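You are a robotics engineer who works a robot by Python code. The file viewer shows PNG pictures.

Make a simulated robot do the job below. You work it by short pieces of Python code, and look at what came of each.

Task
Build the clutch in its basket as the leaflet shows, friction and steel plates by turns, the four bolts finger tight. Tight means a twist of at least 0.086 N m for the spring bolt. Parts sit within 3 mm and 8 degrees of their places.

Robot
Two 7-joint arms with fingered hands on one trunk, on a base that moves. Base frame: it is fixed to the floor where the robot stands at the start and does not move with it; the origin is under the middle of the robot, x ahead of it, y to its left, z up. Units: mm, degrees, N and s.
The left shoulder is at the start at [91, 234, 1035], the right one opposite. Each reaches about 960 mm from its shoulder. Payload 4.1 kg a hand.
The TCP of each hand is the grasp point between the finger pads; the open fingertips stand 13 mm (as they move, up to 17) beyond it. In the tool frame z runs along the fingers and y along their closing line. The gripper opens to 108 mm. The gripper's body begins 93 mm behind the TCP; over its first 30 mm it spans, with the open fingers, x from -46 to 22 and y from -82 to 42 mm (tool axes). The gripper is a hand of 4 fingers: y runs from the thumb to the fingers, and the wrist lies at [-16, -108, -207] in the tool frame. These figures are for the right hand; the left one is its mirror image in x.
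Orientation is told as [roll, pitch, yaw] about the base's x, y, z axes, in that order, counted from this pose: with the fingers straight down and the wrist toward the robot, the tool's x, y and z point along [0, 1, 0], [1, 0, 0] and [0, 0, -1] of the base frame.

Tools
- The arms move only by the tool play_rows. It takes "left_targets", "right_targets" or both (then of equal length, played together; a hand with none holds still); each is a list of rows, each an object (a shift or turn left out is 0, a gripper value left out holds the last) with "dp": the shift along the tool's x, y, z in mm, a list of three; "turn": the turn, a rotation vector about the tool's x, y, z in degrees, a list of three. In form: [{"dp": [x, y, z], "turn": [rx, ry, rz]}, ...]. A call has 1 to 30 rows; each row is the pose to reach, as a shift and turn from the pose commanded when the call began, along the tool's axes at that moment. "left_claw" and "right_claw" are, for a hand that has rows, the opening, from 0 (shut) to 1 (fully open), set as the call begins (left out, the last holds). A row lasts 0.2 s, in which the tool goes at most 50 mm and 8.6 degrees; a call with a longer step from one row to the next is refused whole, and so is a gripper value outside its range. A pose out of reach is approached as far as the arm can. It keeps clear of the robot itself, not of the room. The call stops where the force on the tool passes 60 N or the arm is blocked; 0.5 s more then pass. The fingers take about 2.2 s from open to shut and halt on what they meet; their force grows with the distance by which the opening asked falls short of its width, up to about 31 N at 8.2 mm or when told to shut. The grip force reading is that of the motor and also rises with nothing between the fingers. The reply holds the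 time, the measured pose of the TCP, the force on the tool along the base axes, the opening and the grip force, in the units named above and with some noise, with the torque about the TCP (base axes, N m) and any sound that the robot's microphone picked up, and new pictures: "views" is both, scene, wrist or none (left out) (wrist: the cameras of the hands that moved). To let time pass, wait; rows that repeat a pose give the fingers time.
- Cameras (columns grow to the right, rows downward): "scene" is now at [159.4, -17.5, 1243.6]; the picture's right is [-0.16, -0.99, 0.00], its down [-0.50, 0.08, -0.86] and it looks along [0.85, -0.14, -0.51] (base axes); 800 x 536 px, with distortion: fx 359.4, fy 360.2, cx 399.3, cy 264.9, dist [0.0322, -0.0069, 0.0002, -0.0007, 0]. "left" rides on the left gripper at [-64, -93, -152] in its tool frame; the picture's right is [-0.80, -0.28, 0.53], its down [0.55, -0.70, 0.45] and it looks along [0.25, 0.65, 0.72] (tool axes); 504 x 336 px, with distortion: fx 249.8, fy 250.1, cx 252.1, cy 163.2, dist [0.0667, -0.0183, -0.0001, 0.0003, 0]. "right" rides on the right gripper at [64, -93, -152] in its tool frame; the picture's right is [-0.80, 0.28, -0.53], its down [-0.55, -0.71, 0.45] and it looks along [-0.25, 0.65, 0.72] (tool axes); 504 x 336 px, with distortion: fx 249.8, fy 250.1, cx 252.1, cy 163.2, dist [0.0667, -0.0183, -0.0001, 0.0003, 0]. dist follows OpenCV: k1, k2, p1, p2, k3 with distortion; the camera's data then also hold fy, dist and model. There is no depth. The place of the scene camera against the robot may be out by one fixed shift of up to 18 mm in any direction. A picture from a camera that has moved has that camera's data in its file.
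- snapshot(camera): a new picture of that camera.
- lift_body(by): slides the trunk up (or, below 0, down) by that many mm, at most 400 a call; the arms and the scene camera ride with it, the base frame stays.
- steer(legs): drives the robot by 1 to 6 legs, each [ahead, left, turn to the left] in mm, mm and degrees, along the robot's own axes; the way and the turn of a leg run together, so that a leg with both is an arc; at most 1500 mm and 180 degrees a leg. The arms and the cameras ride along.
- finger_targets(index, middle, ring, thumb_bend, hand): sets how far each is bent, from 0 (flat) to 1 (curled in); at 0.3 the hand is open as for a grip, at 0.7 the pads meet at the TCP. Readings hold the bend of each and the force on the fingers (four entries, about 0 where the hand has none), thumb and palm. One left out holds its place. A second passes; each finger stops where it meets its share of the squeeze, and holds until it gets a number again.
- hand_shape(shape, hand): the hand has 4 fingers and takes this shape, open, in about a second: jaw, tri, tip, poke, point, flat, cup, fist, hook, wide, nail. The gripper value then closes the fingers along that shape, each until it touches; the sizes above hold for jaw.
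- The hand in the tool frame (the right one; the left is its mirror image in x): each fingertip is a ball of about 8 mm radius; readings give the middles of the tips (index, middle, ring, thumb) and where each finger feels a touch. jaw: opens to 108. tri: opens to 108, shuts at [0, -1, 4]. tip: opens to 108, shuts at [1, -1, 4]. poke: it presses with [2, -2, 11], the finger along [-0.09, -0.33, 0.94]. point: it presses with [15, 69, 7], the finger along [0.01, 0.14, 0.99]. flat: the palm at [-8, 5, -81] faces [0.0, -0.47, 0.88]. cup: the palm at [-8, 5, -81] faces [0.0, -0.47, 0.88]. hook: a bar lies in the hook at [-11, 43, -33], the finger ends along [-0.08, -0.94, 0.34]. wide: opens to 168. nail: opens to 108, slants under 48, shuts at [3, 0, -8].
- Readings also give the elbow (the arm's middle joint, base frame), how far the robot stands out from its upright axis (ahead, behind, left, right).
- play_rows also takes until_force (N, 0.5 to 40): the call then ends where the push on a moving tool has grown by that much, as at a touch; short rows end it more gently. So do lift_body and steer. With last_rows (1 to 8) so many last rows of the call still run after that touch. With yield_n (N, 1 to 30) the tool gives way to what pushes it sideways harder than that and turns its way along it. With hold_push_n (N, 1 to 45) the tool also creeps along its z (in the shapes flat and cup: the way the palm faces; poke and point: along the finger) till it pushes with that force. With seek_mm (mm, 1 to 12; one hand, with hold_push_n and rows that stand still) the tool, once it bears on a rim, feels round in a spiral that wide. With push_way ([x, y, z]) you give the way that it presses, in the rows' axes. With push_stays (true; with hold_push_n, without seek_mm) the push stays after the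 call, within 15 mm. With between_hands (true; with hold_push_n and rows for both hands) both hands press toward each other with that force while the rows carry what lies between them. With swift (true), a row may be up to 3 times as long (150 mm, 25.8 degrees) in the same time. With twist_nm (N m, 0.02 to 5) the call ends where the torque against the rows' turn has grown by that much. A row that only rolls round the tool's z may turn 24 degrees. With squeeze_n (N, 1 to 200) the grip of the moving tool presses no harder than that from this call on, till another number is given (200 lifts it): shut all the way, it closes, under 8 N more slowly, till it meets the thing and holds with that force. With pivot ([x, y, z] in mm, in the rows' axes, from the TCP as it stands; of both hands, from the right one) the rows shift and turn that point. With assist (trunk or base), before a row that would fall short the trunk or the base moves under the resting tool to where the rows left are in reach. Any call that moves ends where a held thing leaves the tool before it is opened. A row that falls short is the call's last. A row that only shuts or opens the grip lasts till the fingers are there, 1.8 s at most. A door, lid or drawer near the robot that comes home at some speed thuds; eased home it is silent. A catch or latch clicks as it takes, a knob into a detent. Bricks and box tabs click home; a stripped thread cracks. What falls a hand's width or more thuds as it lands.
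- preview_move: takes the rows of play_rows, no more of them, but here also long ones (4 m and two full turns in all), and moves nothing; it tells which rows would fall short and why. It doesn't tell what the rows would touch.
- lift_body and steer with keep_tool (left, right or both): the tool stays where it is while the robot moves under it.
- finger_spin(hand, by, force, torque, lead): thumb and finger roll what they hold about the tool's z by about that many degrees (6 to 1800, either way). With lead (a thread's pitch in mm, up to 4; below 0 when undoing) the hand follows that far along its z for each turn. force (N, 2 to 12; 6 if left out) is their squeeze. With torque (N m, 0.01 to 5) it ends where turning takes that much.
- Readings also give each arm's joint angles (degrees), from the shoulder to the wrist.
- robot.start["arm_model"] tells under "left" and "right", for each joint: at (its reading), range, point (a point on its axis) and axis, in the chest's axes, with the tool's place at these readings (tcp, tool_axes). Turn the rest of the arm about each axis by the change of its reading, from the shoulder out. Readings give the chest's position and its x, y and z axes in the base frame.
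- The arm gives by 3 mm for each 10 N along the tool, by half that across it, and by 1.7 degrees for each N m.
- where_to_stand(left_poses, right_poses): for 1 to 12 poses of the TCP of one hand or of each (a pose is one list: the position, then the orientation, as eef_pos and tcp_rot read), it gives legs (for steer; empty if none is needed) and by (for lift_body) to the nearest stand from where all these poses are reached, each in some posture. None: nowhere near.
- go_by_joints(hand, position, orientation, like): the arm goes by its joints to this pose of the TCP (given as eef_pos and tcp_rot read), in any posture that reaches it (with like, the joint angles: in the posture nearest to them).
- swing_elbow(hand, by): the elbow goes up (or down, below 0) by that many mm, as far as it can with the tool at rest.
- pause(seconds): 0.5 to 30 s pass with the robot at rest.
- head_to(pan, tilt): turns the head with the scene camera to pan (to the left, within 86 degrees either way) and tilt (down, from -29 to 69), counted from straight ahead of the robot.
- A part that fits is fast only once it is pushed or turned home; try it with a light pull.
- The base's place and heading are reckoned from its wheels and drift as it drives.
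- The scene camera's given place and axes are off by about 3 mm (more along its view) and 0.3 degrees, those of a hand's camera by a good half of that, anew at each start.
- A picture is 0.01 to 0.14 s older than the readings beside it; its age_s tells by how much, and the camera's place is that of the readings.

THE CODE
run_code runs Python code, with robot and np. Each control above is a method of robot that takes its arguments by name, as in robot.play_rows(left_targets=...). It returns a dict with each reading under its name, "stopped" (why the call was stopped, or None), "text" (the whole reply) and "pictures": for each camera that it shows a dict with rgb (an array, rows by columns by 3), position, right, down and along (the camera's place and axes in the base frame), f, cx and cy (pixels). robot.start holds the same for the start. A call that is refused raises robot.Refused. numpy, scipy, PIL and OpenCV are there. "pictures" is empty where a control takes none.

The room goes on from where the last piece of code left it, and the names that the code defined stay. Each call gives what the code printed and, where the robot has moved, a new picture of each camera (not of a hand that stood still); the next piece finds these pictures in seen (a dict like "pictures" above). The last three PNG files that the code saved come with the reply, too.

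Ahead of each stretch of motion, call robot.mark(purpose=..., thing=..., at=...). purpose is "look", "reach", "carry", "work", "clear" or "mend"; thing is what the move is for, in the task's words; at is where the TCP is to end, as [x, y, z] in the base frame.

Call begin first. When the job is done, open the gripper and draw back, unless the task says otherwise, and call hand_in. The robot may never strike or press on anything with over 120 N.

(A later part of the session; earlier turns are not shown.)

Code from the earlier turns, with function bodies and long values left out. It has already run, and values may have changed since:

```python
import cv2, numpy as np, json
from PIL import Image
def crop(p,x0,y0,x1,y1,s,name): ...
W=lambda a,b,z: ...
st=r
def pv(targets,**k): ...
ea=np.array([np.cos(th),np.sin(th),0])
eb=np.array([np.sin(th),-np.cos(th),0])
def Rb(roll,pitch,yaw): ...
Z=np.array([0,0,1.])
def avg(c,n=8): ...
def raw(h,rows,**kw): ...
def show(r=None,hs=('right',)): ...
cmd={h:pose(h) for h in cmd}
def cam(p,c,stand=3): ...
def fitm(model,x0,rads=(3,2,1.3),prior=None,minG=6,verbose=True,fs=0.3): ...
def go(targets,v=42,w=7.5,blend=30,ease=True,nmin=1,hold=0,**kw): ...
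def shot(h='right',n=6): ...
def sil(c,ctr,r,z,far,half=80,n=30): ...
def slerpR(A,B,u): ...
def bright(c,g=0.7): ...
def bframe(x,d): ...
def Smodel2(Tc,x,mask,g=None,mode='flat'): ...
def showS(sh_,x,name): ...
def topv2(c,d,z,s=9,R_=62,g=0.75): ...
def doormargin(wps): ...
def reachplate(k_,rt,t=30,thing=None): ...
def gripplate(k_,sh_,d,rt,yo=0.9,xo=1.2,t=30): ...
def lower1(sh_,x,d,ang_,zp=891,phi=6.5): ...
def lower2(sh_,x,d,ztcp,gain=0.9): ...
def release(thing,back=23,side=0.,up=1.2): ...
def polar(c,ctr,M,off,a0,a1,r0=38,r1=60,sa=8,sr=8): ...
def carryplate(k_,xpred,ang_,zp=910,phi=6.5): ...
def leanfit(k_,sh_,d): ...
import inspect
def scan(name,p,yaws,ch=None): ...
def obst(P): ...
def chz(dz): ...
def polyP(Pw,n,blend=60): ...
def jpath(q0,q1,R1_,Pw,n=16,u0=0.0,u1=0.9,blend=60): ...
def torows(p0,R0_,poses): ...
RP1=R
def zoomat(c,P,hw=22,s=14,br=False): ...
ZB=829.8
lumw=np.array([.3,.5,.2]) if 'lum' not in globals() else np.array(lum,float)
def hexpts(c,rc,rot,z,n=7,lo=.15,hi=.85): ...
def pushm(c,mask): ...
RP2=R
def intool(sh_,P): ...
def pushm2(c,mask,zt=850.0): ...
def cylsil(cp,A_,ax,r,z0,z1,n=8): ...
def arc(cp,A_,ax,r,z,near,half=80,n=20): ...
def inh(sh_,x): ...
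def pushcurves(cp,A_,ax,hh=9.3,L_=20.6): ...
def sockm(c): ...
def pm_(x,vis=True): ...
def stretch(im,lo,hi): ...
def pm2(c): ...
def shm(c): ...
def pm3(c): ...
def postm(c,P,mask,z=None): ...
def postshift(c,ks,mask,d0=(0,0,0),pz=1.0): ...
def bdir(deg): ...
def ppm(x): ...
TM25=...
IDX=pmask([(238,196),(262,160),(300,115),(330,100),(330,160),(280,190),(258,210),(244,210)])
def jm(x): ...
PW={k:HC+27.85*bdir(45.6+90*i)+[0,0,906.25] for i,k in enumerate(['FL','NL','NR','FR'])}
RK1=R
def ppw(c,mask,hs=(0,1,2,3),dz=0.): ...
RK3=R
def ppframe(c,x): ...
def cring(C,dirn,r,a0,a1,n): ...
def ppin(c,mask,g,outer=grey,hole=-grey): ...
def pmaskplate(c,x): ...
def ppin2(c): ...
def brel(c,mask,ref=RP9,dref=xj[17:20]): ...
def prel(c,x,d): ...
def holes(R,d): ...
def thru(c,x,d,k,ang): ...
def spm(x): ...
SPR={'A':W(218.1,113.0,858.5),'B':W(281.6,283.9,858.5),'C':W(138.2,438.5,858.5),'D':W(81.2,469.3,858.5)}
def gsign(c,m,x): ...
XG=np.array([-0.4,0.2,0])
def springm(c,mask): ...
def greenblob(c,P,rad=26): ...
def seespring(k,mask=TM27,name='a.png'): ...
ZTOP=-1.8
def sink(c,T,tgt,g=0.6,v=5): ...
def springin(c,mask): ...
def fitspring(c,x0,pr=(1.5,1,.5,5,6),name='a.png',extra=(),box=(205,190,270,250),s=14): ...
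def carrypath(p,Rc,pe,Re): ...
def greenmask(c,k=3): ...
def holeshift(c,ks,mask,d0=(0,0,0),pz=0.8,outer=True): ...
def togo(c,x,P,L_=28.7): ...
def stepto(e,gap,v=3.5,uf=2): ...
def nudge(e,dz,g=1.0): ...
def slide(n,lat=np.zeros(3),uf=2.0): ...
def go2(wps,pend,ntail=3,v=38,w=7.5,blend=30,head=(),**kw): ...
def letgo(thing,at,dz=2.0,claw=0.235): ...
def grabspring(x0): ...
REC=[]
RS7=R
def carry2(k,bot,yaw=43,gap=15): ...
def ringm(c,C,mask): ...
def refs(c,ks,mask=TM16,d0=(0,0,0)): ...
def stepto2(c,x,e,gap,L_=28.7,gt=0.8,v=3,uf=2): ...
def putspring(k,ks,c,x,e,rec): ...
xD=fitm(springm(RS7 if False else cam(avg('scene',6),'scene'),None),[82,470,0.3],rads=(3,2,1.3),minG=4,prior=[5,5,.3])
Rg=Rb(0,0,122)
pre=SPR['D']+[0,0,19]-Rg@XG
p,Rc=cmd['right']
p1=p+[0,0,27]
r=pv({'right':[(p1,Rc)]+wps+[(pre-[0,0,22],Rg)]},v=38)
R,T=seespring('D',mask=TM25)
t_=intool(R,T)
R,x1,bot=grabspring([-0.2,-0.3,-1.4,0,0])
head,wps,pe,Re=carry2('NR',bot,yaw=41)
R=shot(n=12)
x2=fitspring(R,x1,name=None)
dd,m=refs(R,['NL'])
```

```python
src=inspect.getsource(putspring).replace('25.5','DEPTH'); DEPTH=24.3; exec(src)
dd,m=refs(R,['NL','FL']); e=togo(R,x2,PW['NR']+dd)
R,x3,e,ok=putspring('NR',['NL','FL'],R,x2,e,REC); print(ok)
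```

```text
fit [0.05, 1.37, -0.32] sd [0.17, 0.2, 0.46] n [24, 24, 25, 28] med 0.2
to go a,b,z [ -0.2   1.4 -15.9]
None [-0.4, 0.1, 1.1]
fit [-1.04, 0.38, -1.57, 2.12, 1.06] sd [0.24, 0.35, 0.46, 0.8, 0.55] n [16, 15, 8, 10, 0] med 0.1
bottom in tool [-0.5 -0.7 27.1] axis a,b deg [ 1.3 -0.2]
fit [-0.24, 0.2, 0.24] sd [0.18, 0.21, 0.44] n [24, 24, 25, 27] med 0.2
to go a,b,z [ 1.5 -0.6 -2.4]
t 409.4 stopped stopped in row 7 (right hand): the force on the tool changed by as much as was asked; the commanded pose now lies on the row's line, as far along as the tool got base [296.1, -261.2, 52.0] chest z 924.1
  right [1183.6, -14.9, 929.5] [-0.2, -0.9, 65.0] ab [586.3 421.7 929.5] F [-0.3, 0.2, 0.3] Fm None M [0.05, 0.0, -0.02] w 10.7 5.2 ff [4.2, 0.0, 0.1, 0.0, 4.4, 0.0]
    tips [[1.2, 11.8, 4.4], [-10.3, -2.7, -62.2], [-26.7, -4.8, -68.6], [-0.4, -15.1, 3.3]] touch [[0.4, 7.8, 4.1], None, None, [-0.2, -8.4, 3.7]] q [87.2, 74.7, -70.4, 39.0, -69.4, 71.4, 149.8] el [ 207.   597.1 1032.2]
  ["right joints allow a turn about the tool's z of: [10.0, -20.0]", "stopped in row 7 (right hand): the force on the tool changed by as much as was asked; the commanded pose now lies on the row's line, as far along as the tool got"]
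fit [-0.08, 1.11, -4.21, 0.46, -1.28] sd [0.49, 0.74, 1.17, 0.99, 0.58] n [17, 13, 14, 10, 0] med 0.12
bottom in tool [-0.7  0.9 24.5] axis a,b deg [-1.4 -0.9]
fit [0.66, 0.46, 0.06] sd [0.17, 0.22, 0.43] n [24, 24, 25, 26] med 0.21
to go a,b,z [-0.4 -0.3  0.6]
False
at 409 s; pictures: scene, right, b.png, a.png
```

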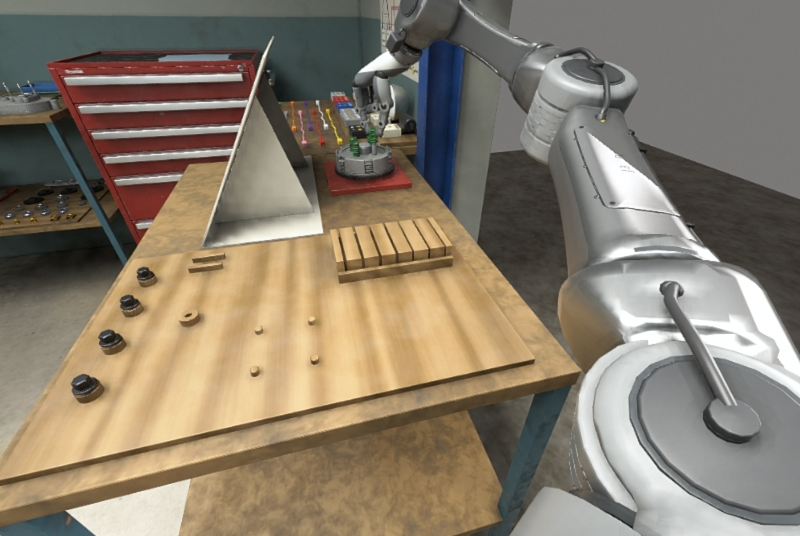

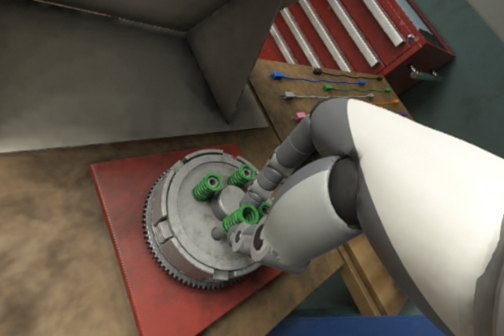

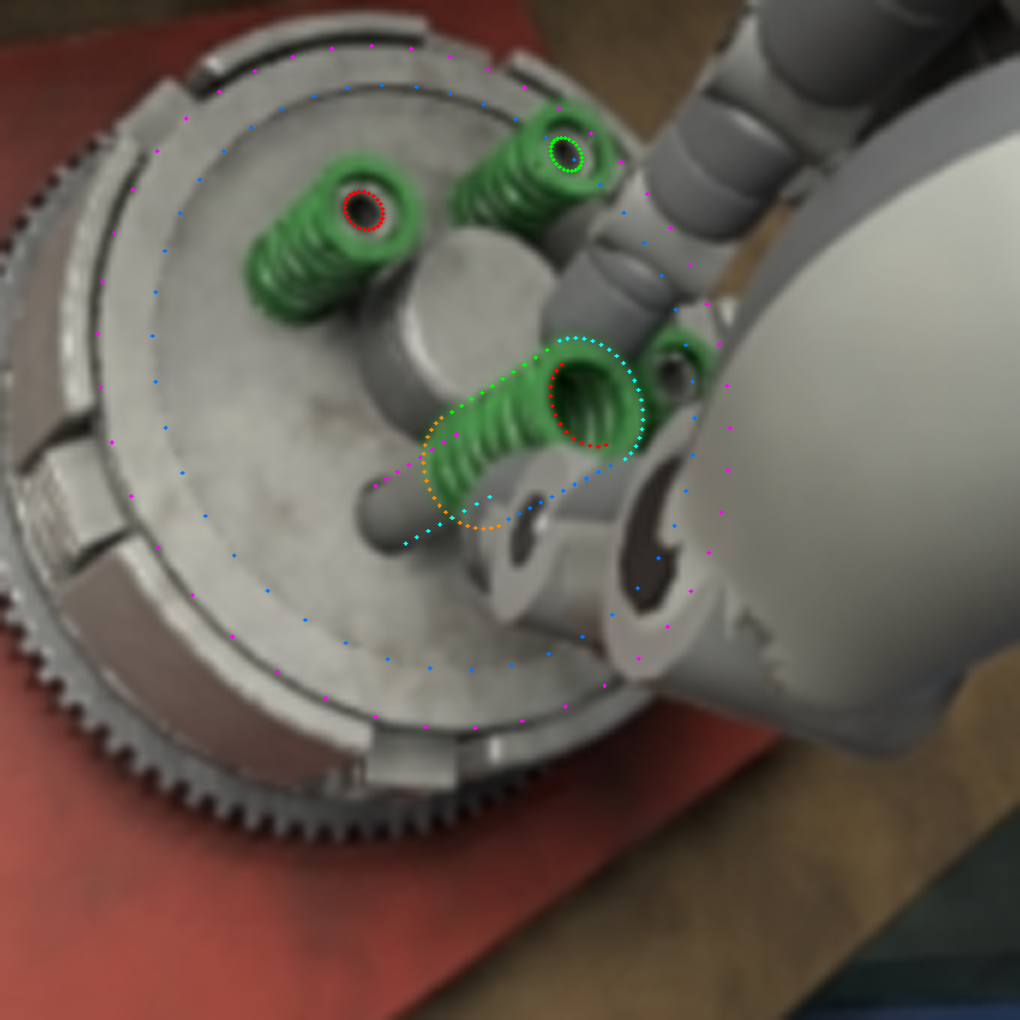

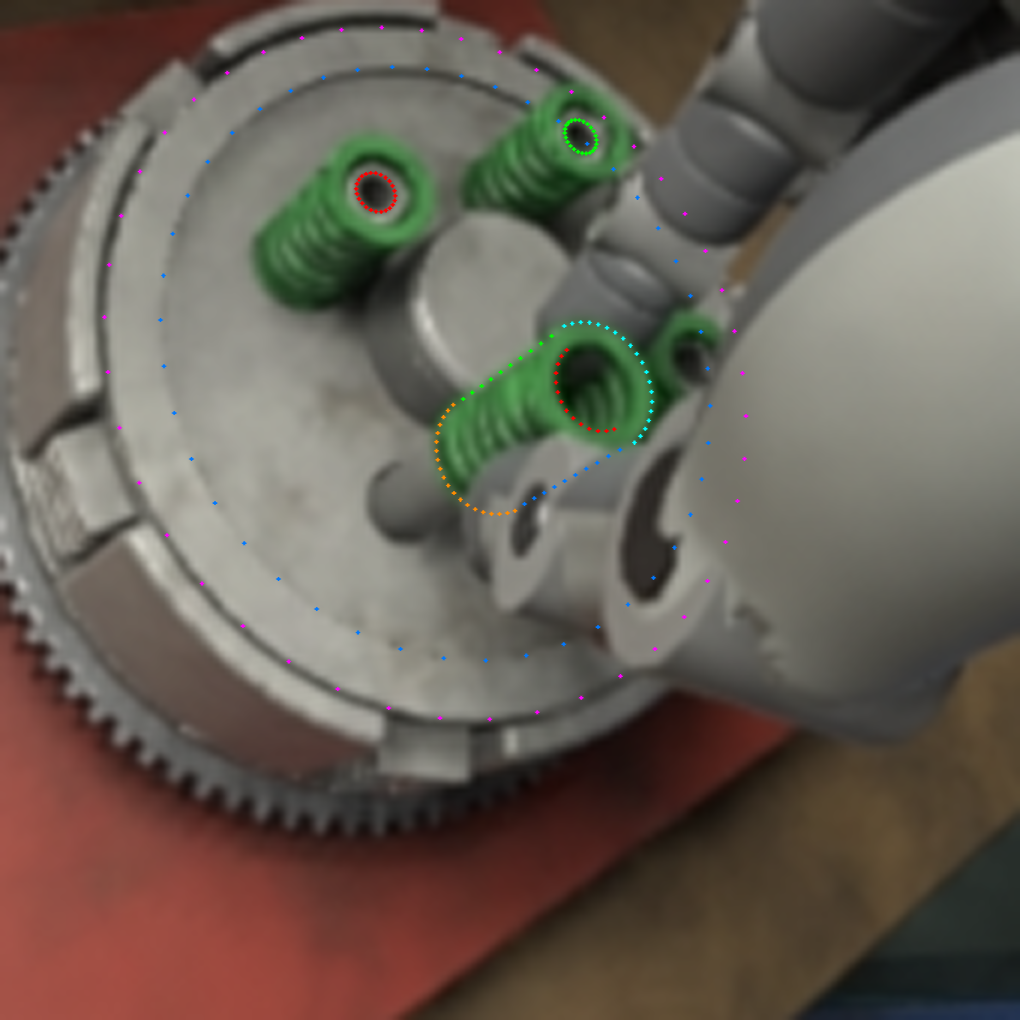

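```python
c0,c1=REC[-2],REC[-1]; c1=shot(n=16)
d0,_=refs(c0,['NL','FL']); d1,m=refs(c1,['NL','FL'])
mv=(c1['tp']-d1)-(c0['tp']-d0); print('hand moved',np.round([mv@ea,mv@eb,mv[2]],2))
xa=fitspring(c0,x2,name=None); xb_=fitspring(c1,x3,name=None,pr=(2,1.5,1,10,15))
togo(c0,xa,PW['NR']+d0); e=togo(c1,xb_,PW['NR']+d1)
A_,ax=inh(c1,xb_); Bt=A_+ax*28.7; cp=np.array(c1['position']); ray_=(Bt-cp); s_=(PW['NR'][2]+d1[2]-cp[2])/ray_[2]; Bt2=cp+s_*ray_; e2=PW['NR']+d1-Bt2; print('if resting on the top',np.round([e2@ea,e2@eb],2))
Rs=dict(c1); Rs['rgb']=stretch(c1['rgb'],10,170)
i0=crop(Rs,205,198,265,248,14)
i1=overlay(Rs,[q[1] for q in springin(c1,None)(xb_)]+cylsil(cp,PW['NR']+d1,-Z,4.8,0,26)+[circ(PW['NR']+d1,4.8,20)],box=(205,198,265,248),s=14)
Image.fromarray(np.hstack([i0,i1])).save('a.png'); print(st['right_touch'])
```

```text
fit [-0.24, 0.2, 0.24] sd [0.18, 0.21, 0.44] n [24, 24, 25, 27] med 0.2
fit [0.68, 0.47, 0.05] sd [0.17, 0.22, 0.43] n [24, 24, 25, 26] med 0.2
hand moved [ 0.7  0.5 -5.7]
fit [-1.04, 0.38, -1.57, 2.12, 1.06] sd [0.24, 0.35, 0.46, 0.8, 0.55] n [16, 15, 8, 10, 0] med 0.1
bottom in tool [-0.5 -0.7 27.1] axis a,b deg [ 1.3 -0.2]
fit [0.08, 0.84, -4.63, 0.69, -1.26] sd [0.36, 0.53, 0.81, 0.89, 0.56] n [18, 13, 14, 10, 0] med 0.1
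bottom in tool [-0.6  0.5 24.1] axis a,b deg [-1.2 -1.1]
to go a,b,z [ 1.5 -0.6 -2.4]
to go a,b,z [-0.  -0.4  0.2]
if resting on the top [ 0.1 -0.4]
[[0.4, 7.8, 4.1], None, None, [-0.2, -8.4, 3.7]]
at 409 s; pictures: a.png
```

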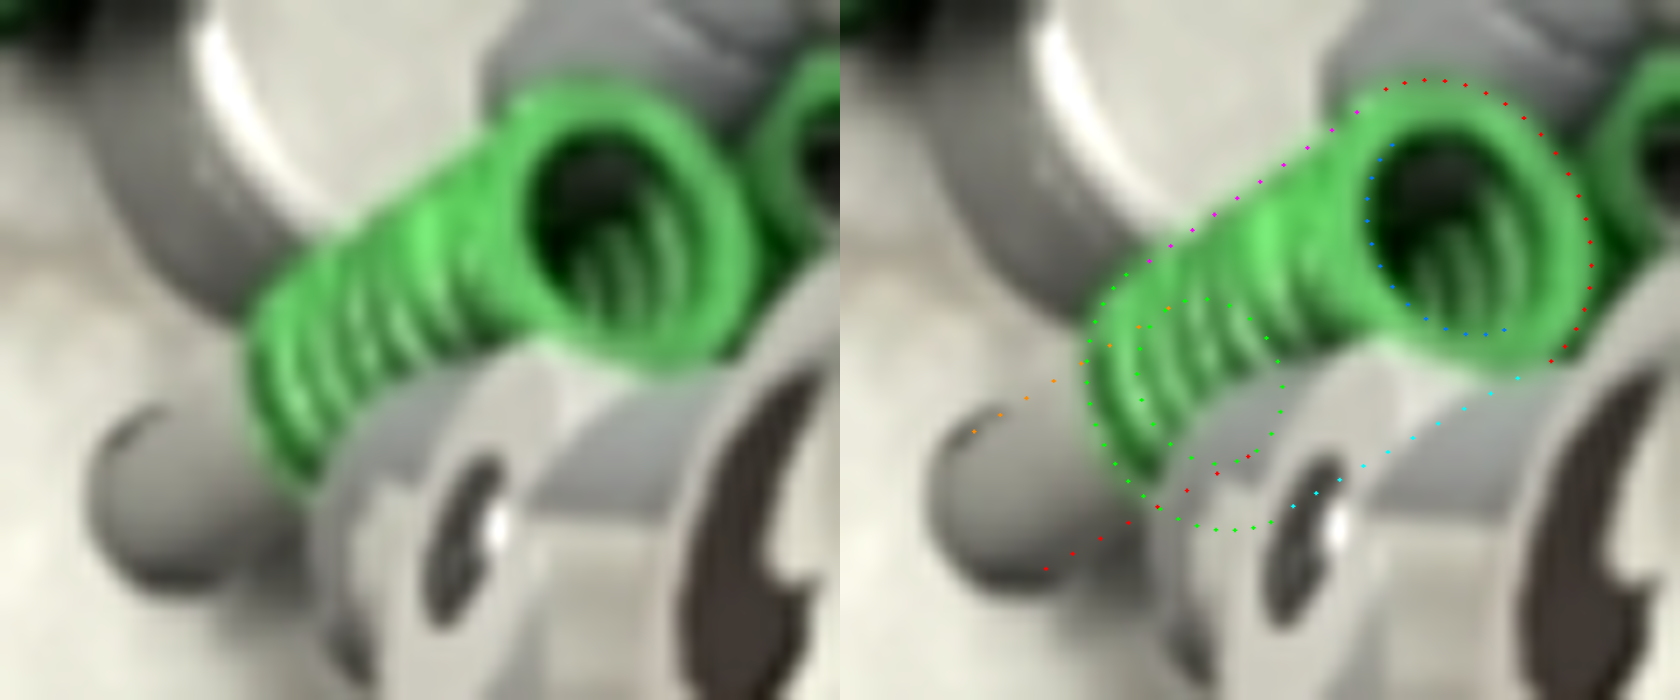

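```python
robot.mark(purpose='mend',thing='spring',at=[float(v) for v in PW['NR']+[0,0,3]])
p,Rc=cmd['right']; lat=0.2*ea-0.7*eb
raw('right',[{'dp':[float(v) for v in Rc.T@(lat-Z*z)]} for z in (-0.6,-0.3,0.5,1.5,2.7,4,6,9,12,15,18,20.5)],until_force=1.5); show()
R=shot(n=8); x3=fitspring(R,xb_,name=None,pr=(2,1.5,2,10,15)); dd,m=refs(R,['NL','FL']); e=togo(R,x3,PW['NR']+dd)
overlay(R,[q[1] for q in m(dd)]+[q[1] for q in springin(R,None)(x3)],box=(170,150,300,280),s=7,name='a.png');
```

```text
t 412.6 stopped stopped in row 12 (right hand): the force on the tool changed by as much as was asked; the commanded pose now lies on the row's line, as far along as the tool got base [296.1, -261.2, 52.0] chest z 924.1
  right [1184.0, -13.4, 910.1] [-0.2, -0.9, 65.0] ab [587.2 420.5 910.1] F [1.0, -0.4, -0.6] Fm None M [0.0, 0.0, 0.0] w 8.6 5.1 ff [4.8, 0.0, 0.1, 0.0, 4.5, 0.0]
    tips [[0.3, 12.0, 5.3], [-10.3, -2.7, -62.2], [-26.7, -4.8, -68.6], [-0.4, -15.1, 3.3]] touch [[0.6, 7.5, 4.8], None, None, [-0.1, -8.0, 3.2]] q [84.7, 75.3, -70.1, 41.4, -69.0, 69.1, 150.4] el [ 205.7  604.7 1025. ]
  ["right joints allow a turn about the tool's z of: [10.0, -20.0]", "stopped in row 12 (right hand): the force on the tool changed by as much as was asked; the commanded pose now lies on the row's line, as far along as the tool got"]
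fit [0.5, 0.01, -5.25, 0.57, -4.1] sd [0.48, 0.72, 1.13, 0.98, 0.61] n [18, 12, 14, 10, 0] med 0.11
bottom in tool [-1.6 -0.3 23.4] axis a,b deg [-3.2 -3.2]
fit [0.16, 0.36, -0.57] sd [0.17, 0.22, 0.39] n [24, 24, 24, 25] med 0.2
to go a,b,z [-0.6 -0.6 19.3]
at 413 s; pictures: scene, right, a.png
```

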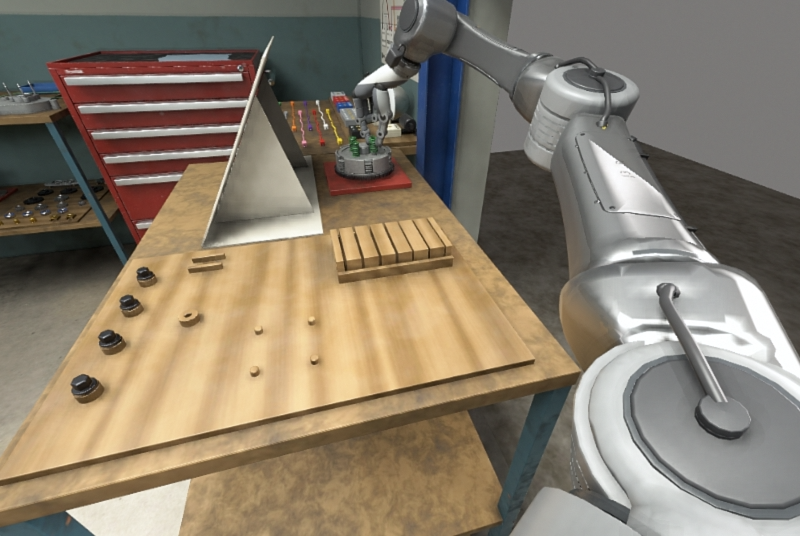

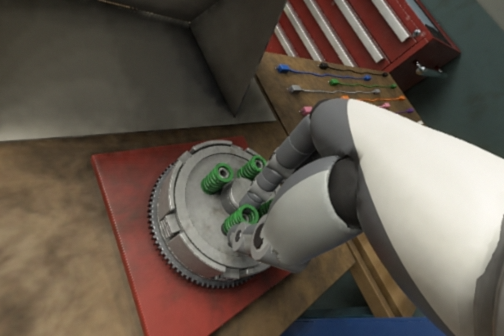

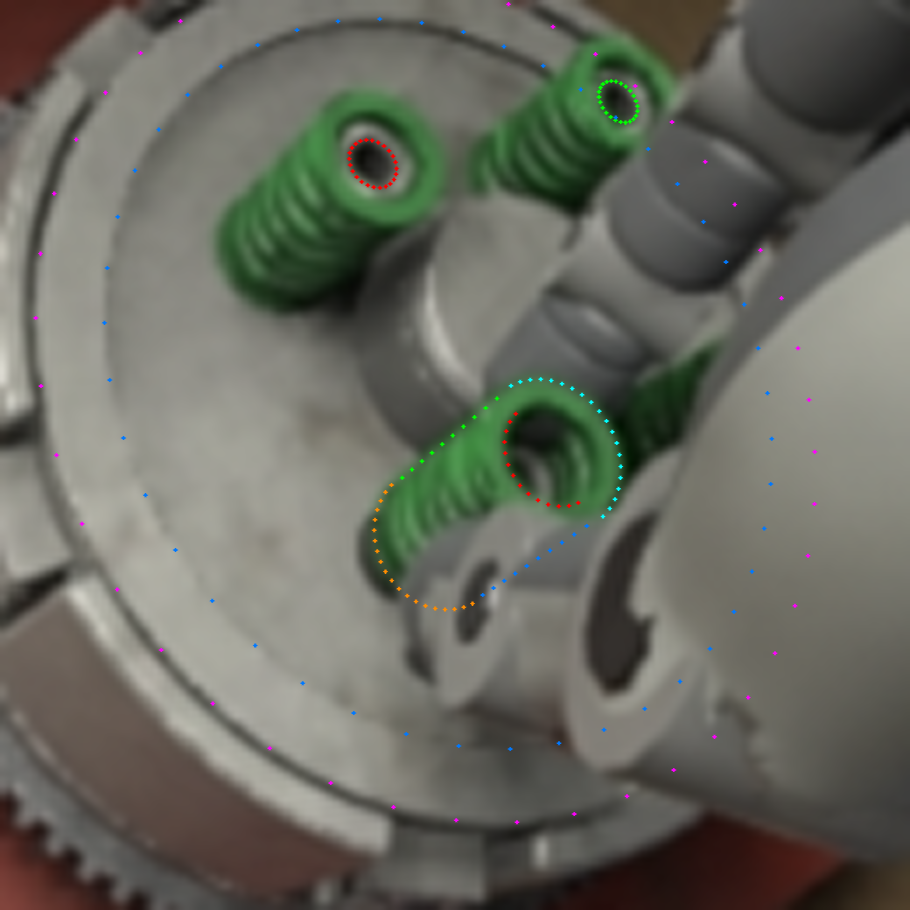

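```python
p,Rc=cmd['right']; cmd['right']=(p,Rc)
go({'right':[(p-[0,0,2.0]+0.3*ea+0.3*eb,Rc)]},v=1.2,ease=False,until_force=2.5); print(st['stopped'],st['right_contact_force'],st['right_finger forces'])
p,Rc=cmd['right']
robot.mark(purpose='clear',thing='spring',at=[float(v) for v in p+[0,0,45]-10*ea])
raw('right',[{'dp':[0,0,0]}],right_claw=0.245); print(st['right_finger forces'],st['right_contact_force'],[l for l in st['text'].split('\n') if 'heard' in l])
go({'right':[(p+[0,0,24],Rc),(p+[0,0,45]-6*ea,Rc)]},v=14,blend=8); show()
R=shot(n=10); RS11=R; dd,m=refs(R,['NL','FL','NR'],mask=TM25|IDX)
overlay(R,[circ(PW[k]+dd+[0,0,2.3],8.26,20) for k in PW]+[sil(R,PW[k]+dd,8.26,880.4+dd[2],False,80,12) for k in PW],box=(150,150,290,290),s=8,name='a.png');
```

```text
None [0.2, -0.7, 2.1] [6.7, 0.0, 0.0, 0.0, 4.9, 0.1]
[1.8, 0.1, 0.0, 0.1, 0.1, 0.1] [0.3, 0.4, 1.5] []
t 417.5 stopped None base [296.1, -261.2, 52.0] chest z 924.1
  right [1179.9, -16.3, 951.6] [-0.2, -0.9, 65.0] ab [582.3 421.5 951.6] F [0.6, -0.2, 0.3] Fm None M [-0.01, -0.03, -0.01] w 25.5 0.0 ff [0.0, 0.1, 0.0, 0.0, 0.0, 0.0]
    tips [[0.0, 19.7, 4.9], [-9.5, -4.2, -50.4], [-27.3, -8.4, -59.6], [-0.8, -21.3, 3.2]] touch None q [89.5, 74.6, -70.5, 38.2, -70.3, 73.4, 150.3] el [ 205.5  595.8 1041.7]
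  ["right joints allow a turn about the tool's z of: [10.0, -20.0]"]
fit [0.09, 0.76, -0.18] sd [0.19, 0.19, 0.44] n [24, 24, 24, 26, 27] med 0.3
at 417 s; pictures: scene, right, a.png
```

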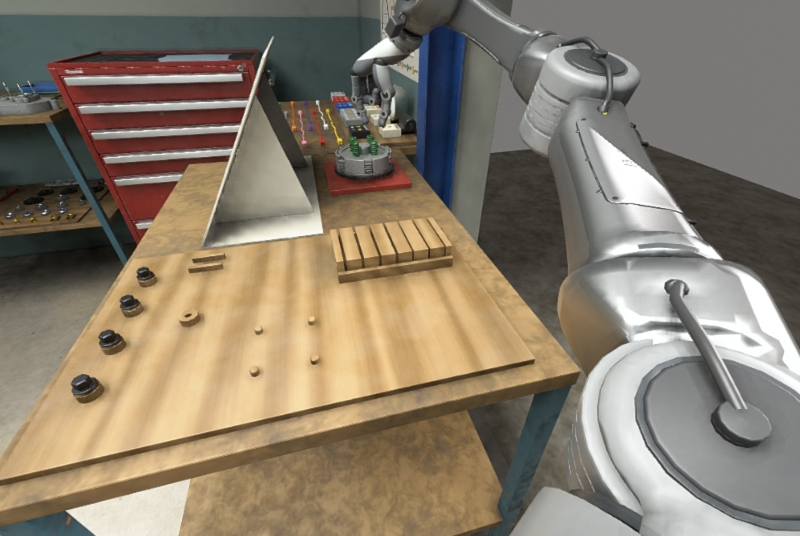

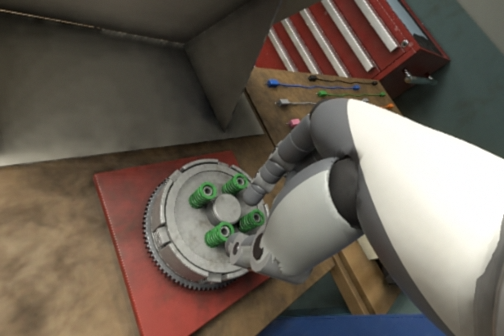

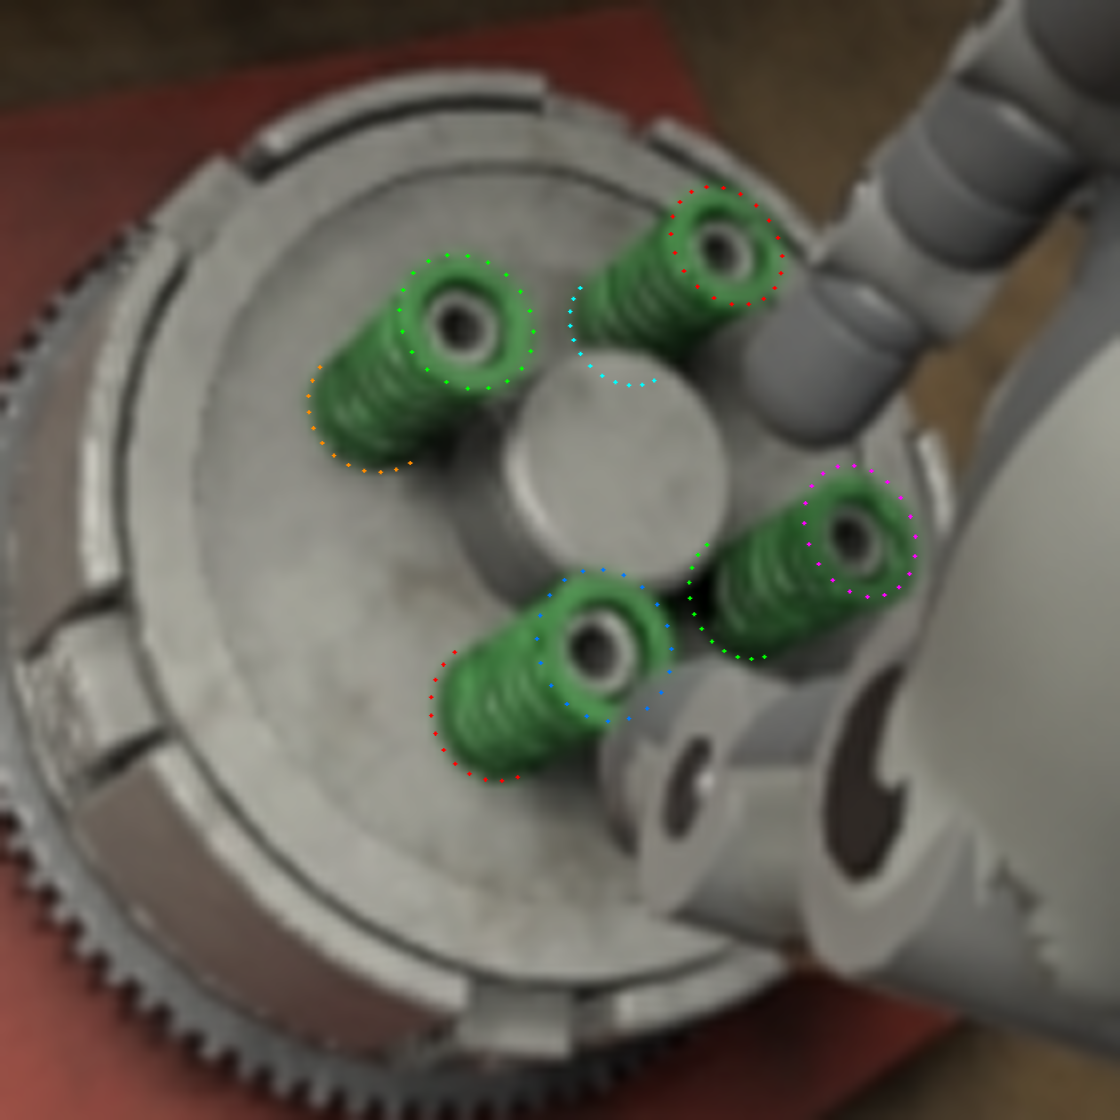

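```python
S=cam(avg('scene',12),'scene'); L=cam(avg('left',12),'left')
BT={'b1':W(99.2,48.3,0),'b2':W(158.6,48,0),'b3':W(218,47.8,0),'b4':W(277.6,47.5,0)}
def hexv(C,rc,rot,z): return np.array([C*[1,1,0]+rc*bdir(rot+60*k)+[0,0,z] for k in range(7)])
def hexedges(C,rc,rot,z,n=5):
    V_=hexv(C,rc,rot,z); u=np.linspace(.22,.78,n)[:,None]; return [V_[k]*(1-u)+V_[k+1]*u for k in range(6)]
views={'b1':[S],'b2':[RP1,RP2,L,S],'b3':[RP1,RP2,L,S],'b4':[RP1,RK1,RK3,L,S]}
rows_=[]
for k,vs in views.items():
    ims=[]
    for c in vs[:4]:
        C=BT[k]; ims.append(overlay(bright(c),[np.concatenate(hexedges(C,7.3,0,852.5,2)),circ(C+[0,0,845],9.7,24)],box=zoomat(c,C+[0,0,843],24),s=9))
    while len(ims)<4: ims.append(np.zeros_like(ims[0]))
    rows_.append(np.hstack(ims))
Image.fromarray(np.vstack(rows_)).save('a.png')
```

```text
at 417 s; pictures: a.png
```

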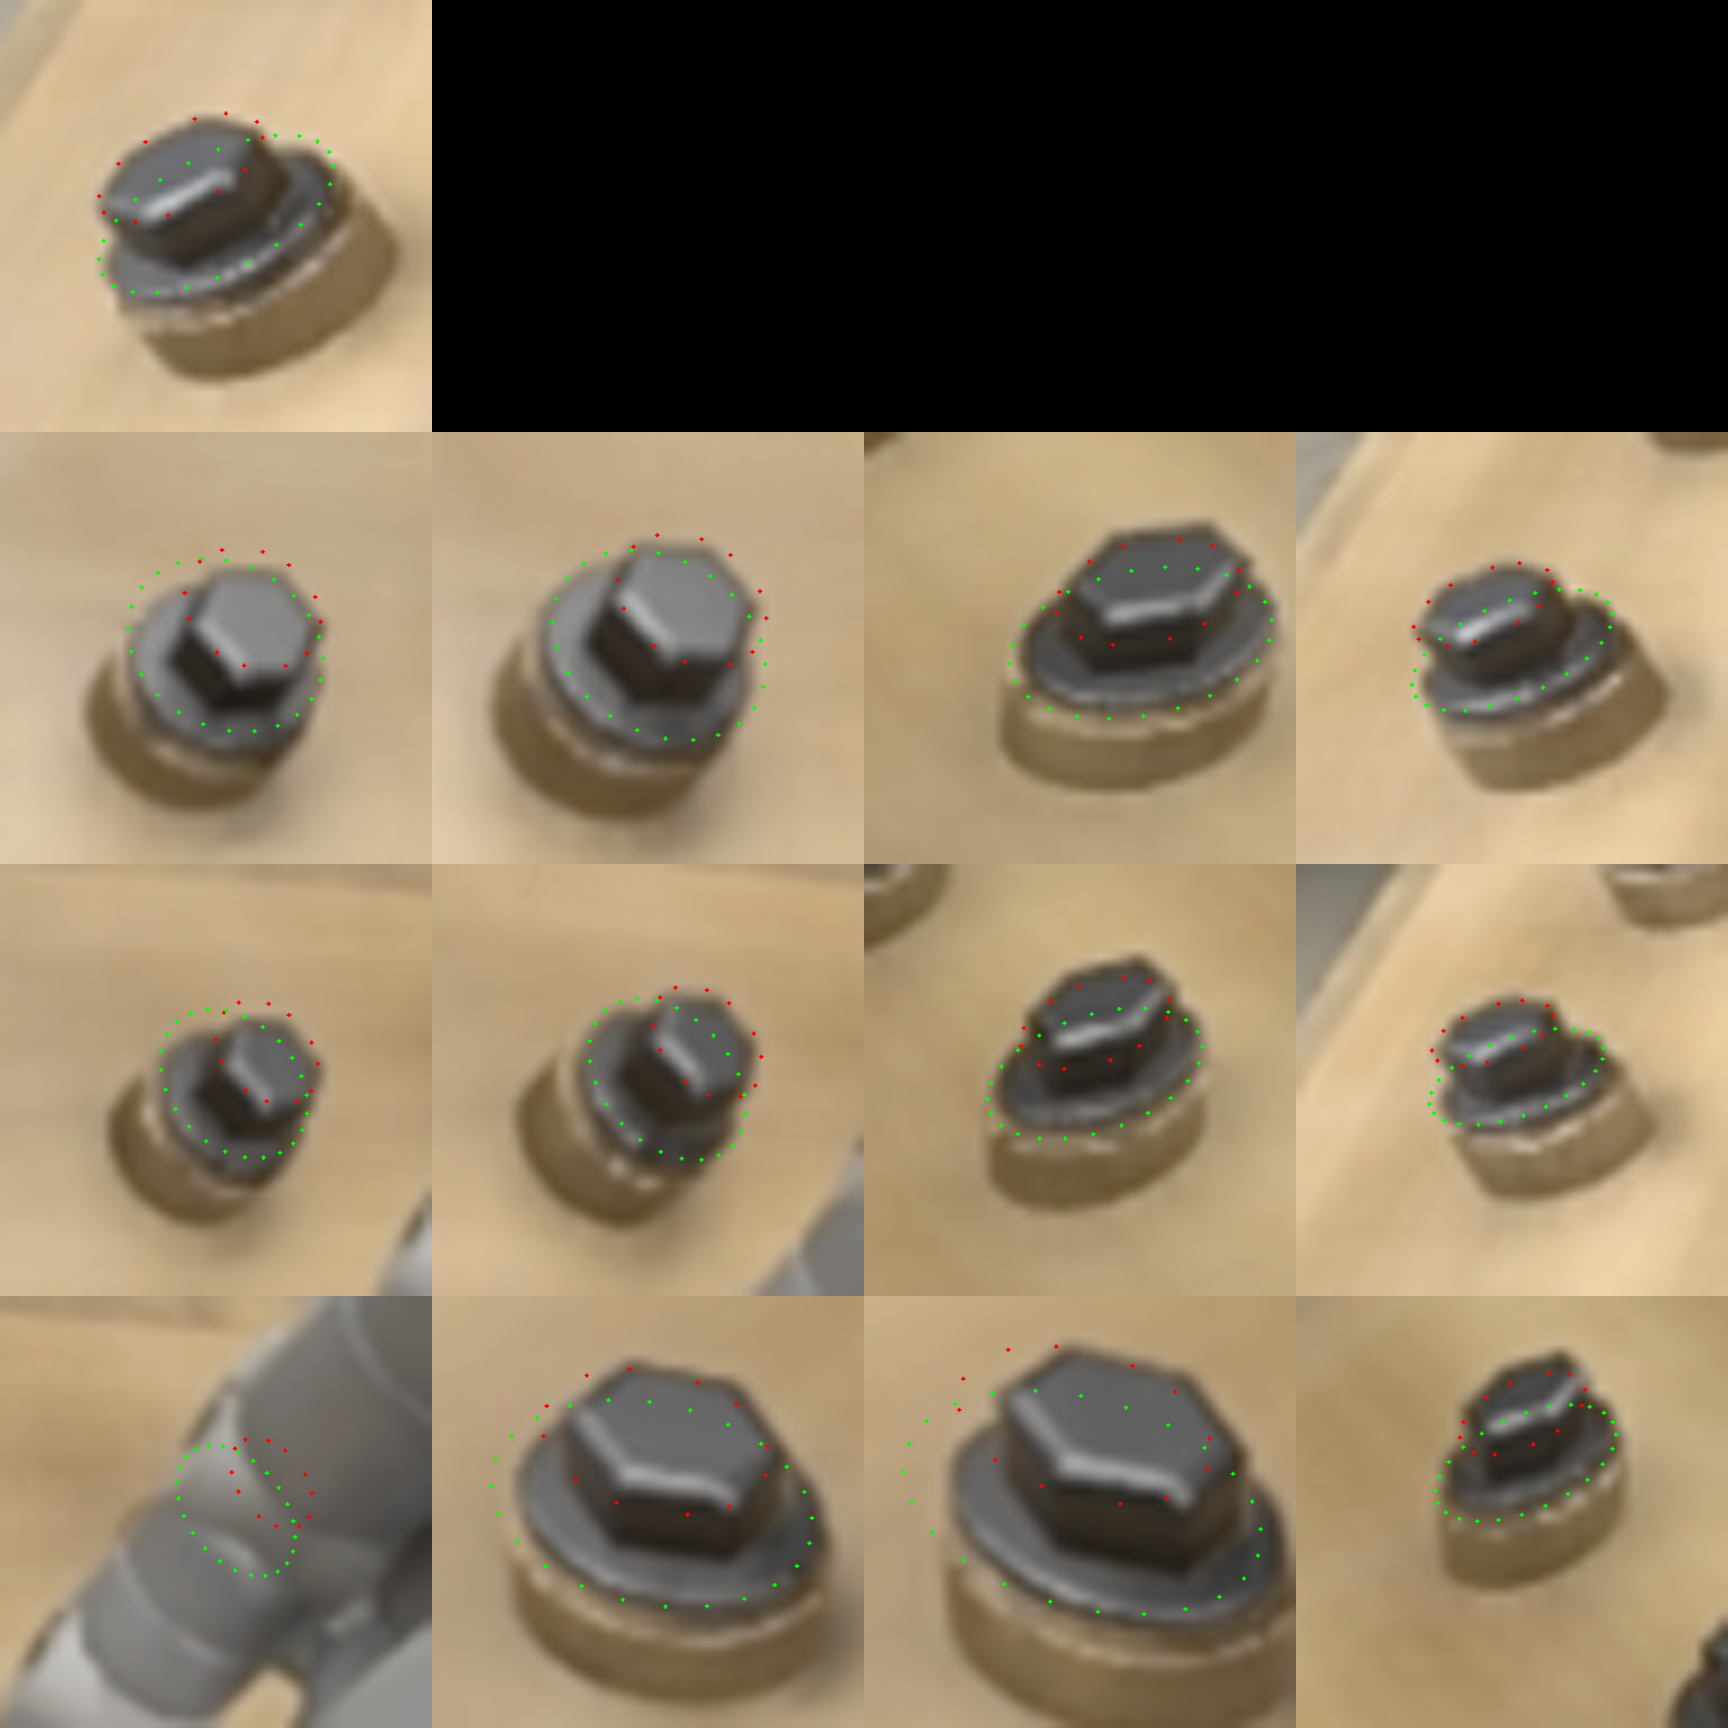

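```python
def boltcurves(c,C,rot,g,mask=None,sock=True):
    rc,zt,zf,zfb,rf,rs=g; cp=np.array(c['position']); dz=C[2]; o=[]
    v=(cp-C)*[1,1,0]; v/=np.linalg.norm(v)
    for k,(Et,Eb) in enumerate(zip(hexedges(C,rc-.25,rot,zt+dz-.2),hexedges(C,rc,rot,zf+dz))):
        f=bdir(rot+60*k+30)@v
        if f<-0.25: o.append((c,Et,-lumw,mask))
        elif f>0.45: o.append((c,Et-[0,0,.4],lumw,mask)); o.append((c,Eb,-lumw,mask))
    a0=np.degrees(np.arctan2(v[1],v[0]))
    for s in (1,-1): o.append((c,circ([C[0],C[1],zf+dz-.3],rf,8,a0=a0+s*108-17,a1=a0+s*108+17),-lumw,mask))
    o.append((c,sil(c,C,rf-.2,zfb+dz,False,70,20),-lumw,mask))
    if sock: o.append((c,sil(c,C,rs,ZB+dz,False,70,20),-lumw,mask))
    return o
vs=[('b2',RP1,(158.6,50)),('b2',RP2,(157.8,49)),('b2',L,(159.6,47)),('b3',RP2,(217,49)),('b4',RK1,(278,50)),('b4',RK3,(278,51)),('b1',S,(99.5,48)),('b2',S,(159,48.3)),('b3',L,(219,47))]
g0=[7.0,852,845,842.3,9.8,10.7]
init=[]
for k,c,ab0 in vs:
    y=fitm(lambda y:boltcurves(c,W(y[0],y[1],0),30,g0),ab0,rads=(3,2),minG=4,verbose=False); init+=[y[0],y[1],0]
def bm(x):
    o=[]
    for i,(k,c,_) in enumerate(vs): o+=boltcurves(c,W(*x[7+3*i:10+3*i]),x[6],x[:6])
    return o
class fixedm:
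    def __init__(s,f): s.f=f
xbolt=fitm(bm,np.r_[g0,30,init],rads=(2,1.4,1.0),minG=4,prior=np.r_[1,3,3,3,1,1,3,np.tile([3,3,.5],len(vs))],verbose=False)
print(np.round(xbolt[:7],2)); print(np.round(xbolt[7:].reshape(-1,3),1))
ims=[overlay(bright(c),[q[1] for q in boltcurves(c,W(*xbolt[7+3*i:10+3*i]),xbolt[6],xbolt[:6])],box=zoomat(c,W(*xbolt[7+3*i:9+3*i],843),24),s=11) for i,(k,c,_) in enumerate(vs)]
Image.fromarray(np.vstack([np.hstack(ims[i:i+3]) for i in (0,3,6)])).save('a.png')
```

```text
[  7.1 852.1 843.1 839.6   9.5  10.4  27.8]
[[159.4  49.1   0. ]
 [158.5  47.7   0.2]
 [161.1  50.1  -0. ]
 [218.7  47.4  -0. ]
 [279.7  47.6   0.2]
 [277.1  50.6   0.1]
 [ 99.9  47.4  -0. ]
 [160.2  47.2  -0.1]
 [221.6  49.9  -0.1]]
at 417 s; pictures: a.png
```

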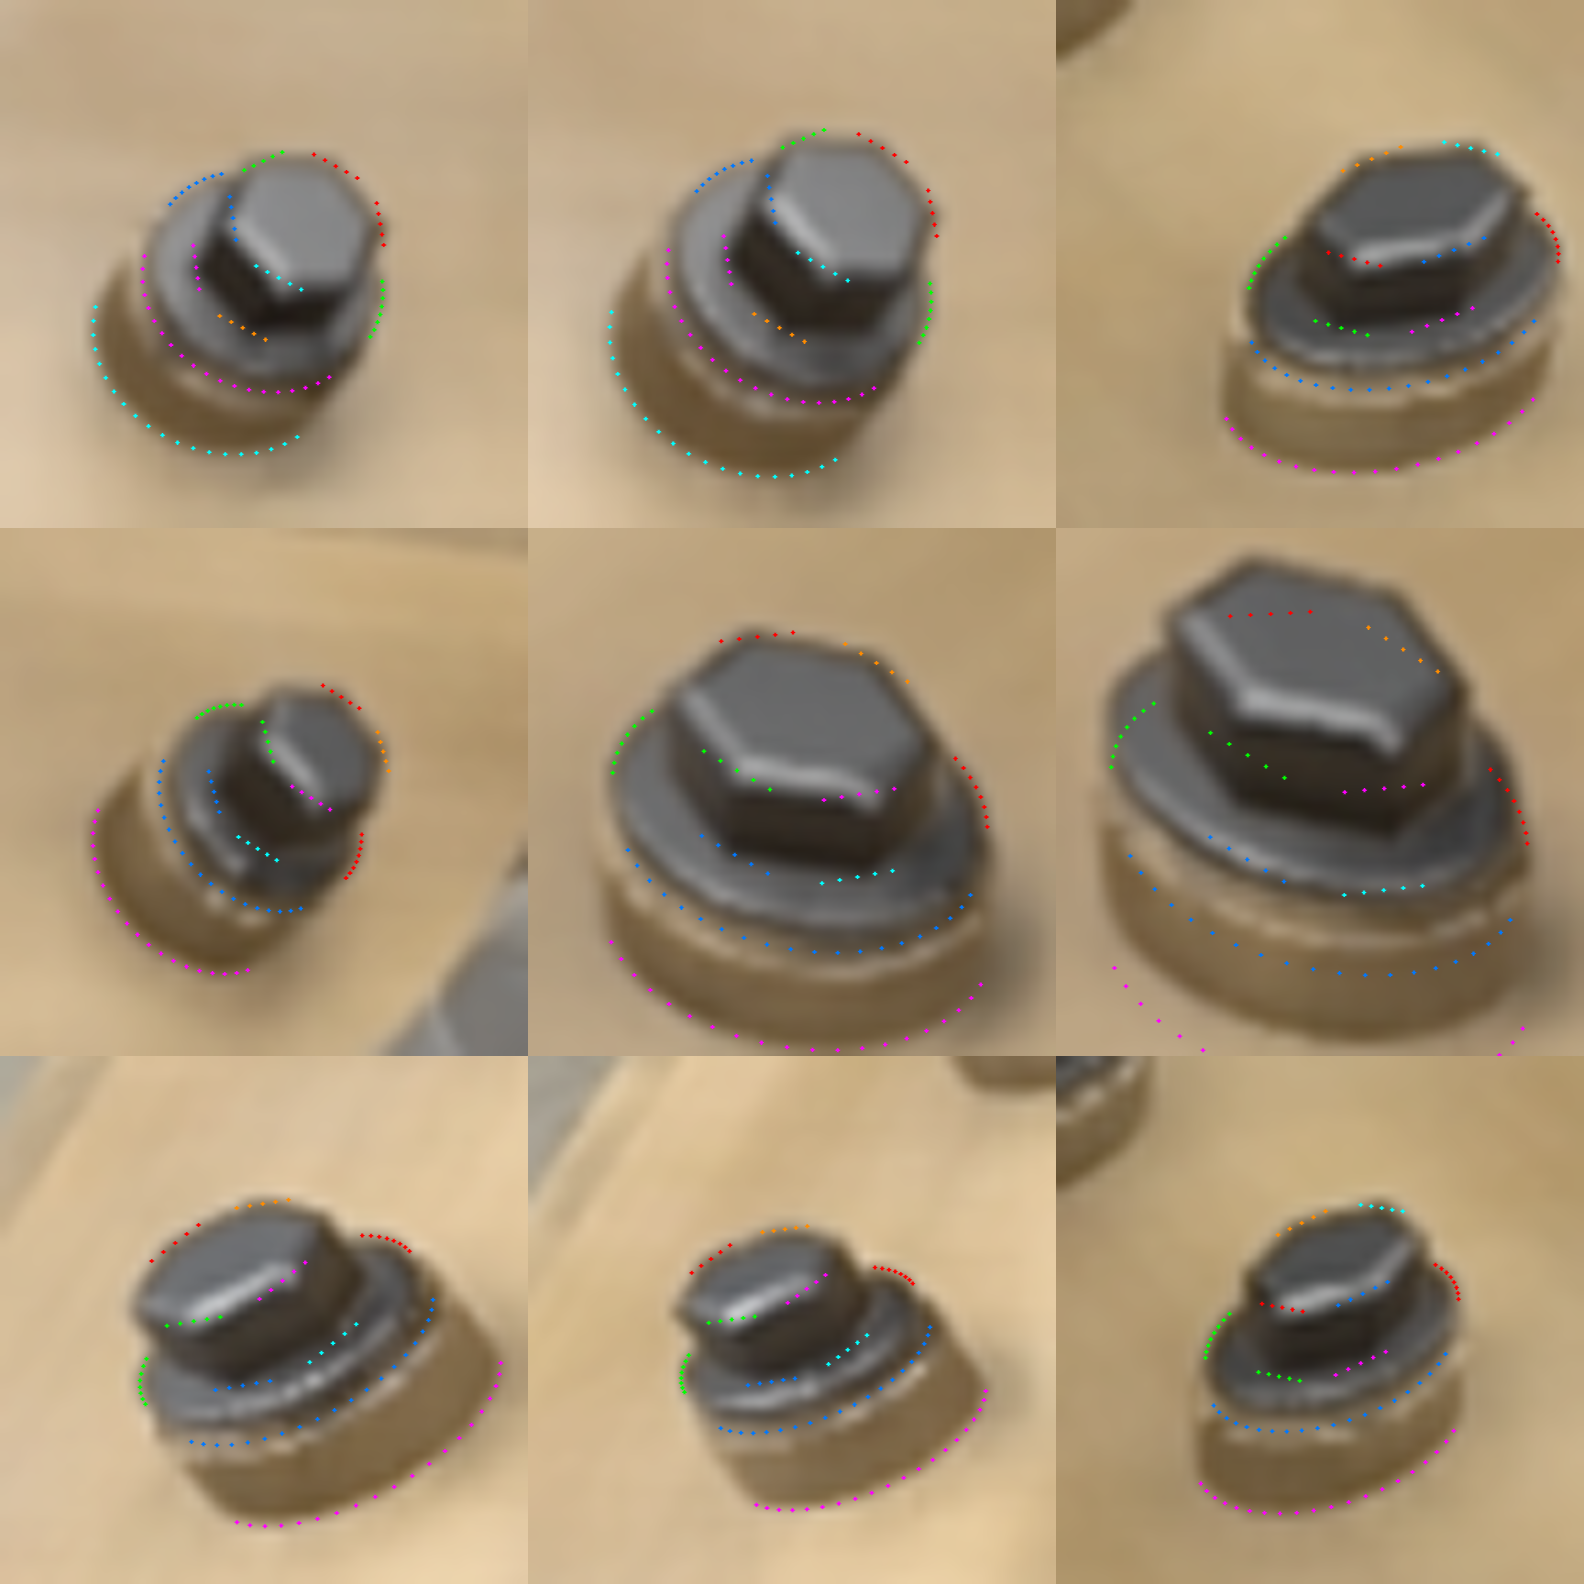

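```python
vs=[('b2',RP1,(159.4,49.1)),('b2',RP2,(158.5,47.7)),('b2',L,(161,50)),('b3',RP2,(218.7,47.4)),('b4',RK1,(279.7,47.6)),('b4',RK3,(280.6,48.6)),('b1',S,(99.9,47.4)),('b2',S,(160.2,47.2)),('b3',L,(221.6,49.9))]
g0=[7.0,852,844.5,841.5,9.5,10.4]; init=[]
for k,c,ab0 in vs:
    y=fitm(lambda y:boltcurves(c,W(y[0],y[1],0),8,g0),ab0,rads=(3,2),minG=4,verbose=False); init+=[y[0],y[1],0]
xbolt=fitm(bm,np.r_[g0,8,init],rads=(2,1.4,1.0),minG=4,prior=np.r_[1,3,3,3,1,1,6,np.tile([3,3,.5],len(vs))],verbose=False)
print(np.round(xbolt[:7],2)); print(np.round(xbolt[7:].reshape(-1,3),1))
ims=[overlay(bright(c),[q[1] for q in boltcurves(c,W(*xbolt[7+3*i:10+3*i]),xbolt[6],xbolt[:6])],box=zoomat(c,W(*xbolt[7+3*i:9+3*i],843),24),s=11) for i,(k,c,_) in enumerate(vs)]
Image.fromarray(np.vstack([np.hstack(ims[i:i+3]) for i in (0,3,6)])).save('a.png')
```

```text
Traceback (most recent call last):
  File "code259", line 5, in <module>
    xbolt=fitm(bm,np.r_[g0,8,init],rads=(2,1.4,1.0),minG=4,prior=np.r_[1,3,3,3,1,1,6,np.tile([3,3,.5],len(vs))],verbose=False)
  File "code39", line 10, in fitm
    so=least_squares(f,x);x=so.x
  File "code39", line 7, in f
    r=np.concatenate([((proj(m[0],m[1])-e)*n).sum(1)[ok] for m,(e,n,ok) in zip(model(y),E)])
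                        ~~~~~~~~~~~~~~~^~
ValueError: operands could not be broadcast together with shapes (8,2) (5,2)
at 417 s; pictures: none, as the robot has not moved
```

```python
def boltcurves(c,C,rot,g,mask=None,sock=True,rot0=8,C0=None):
    rc,zt,zf,zfb,rf,rs=g; cp=np.array(c['position']); dz=C[2]; o=[]
    v=(cp-C)*[1,1,0]; v/=np.linalg.norm(v); v0=(cp-(C if C0 is None else C0))*[1,1,0]; v0/=np.linalg.norm(v0)
    for k,(Et,Eb) in enumerate(zip(hexedges(C,rc-.25,rot,zt+dz-.2),hexedges(C,rc,rot,zf+dz))):
        f=bdir(rot0+60*k+30)@v0
        if f<-0.25: o.append((c,Et,-lumw,mask))
        elif f>0.45: o.append((c,Et-[0,0,.4],lumw,mask)); o.append((c,Eb,-lumw,mask))
    a0=np.degrees(np.arctan2(v[1],v[0]))
    for s in (1,-1): o.append((c,circ([C[0],C[1],zf+dz-.3],rf,8,a0=a0+s*108-17,a1=a0+s*108+17),-lumw,mask))
    o.append((c,sil(c,C,rf-.2,zfb+dz,False,70,20),-lumw,mask))
    if sock: o.append((c,sil(c,C,rs,ZB+dz,False,70,20),-lumw,mask))
    return o
def bm(x):
    o=[]
    for i,(k,c,ab0) in enumerate(vs): o+=boltcurves(c,W(*x[7+3*i:10+3*i]),x[6],x[:6],C0=W(*ab0,0))
    return o
xbolt=fitm(bm,np.r_[g0,8,init],rads=(2,1.4,1.0),minG=4,prior=np.r_[1,3,3,3,1,1,6,np.tile([3,3,.5],len(vs))],verbose=False)
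print(np.round(xbolt[:7],2)); print(np.round(xbolt[7:].reshape(-1,3),1))
ims=[overlay(bright(c),[q[1] for q in boltcurves(c,W(*xbolt[7+3*i:10+3*i]),xbolt[6],xbolt[:6])],box=zoomat(c,W(*xbolt[7+3*i:9+3*i],843),24),s=11) for i,(k,c,_) in enumerate(vs)]
Image.fromarray(np.vstack([np.hstack(ims[i:i+3]) for i in (0,3,6)])).save('a.png')
```

```text
[  6.7 852.4 843.6 839.5   9.3  10.3   1. ]
[[159.3  49.3   0.1]
 [158.5  47.9   0.1]
 [161.   50.1   0. ]
 [218.8  47.4  -0.2]
 [279.6  47.7   0.2]
 [279.9  48.4   0.1]
 [ 99.8  47.4  -0. ]
 [160.1  47.2  -0.1]
 [221.5  50.   -0.1]]
at 417 s; pictures: a.png
```

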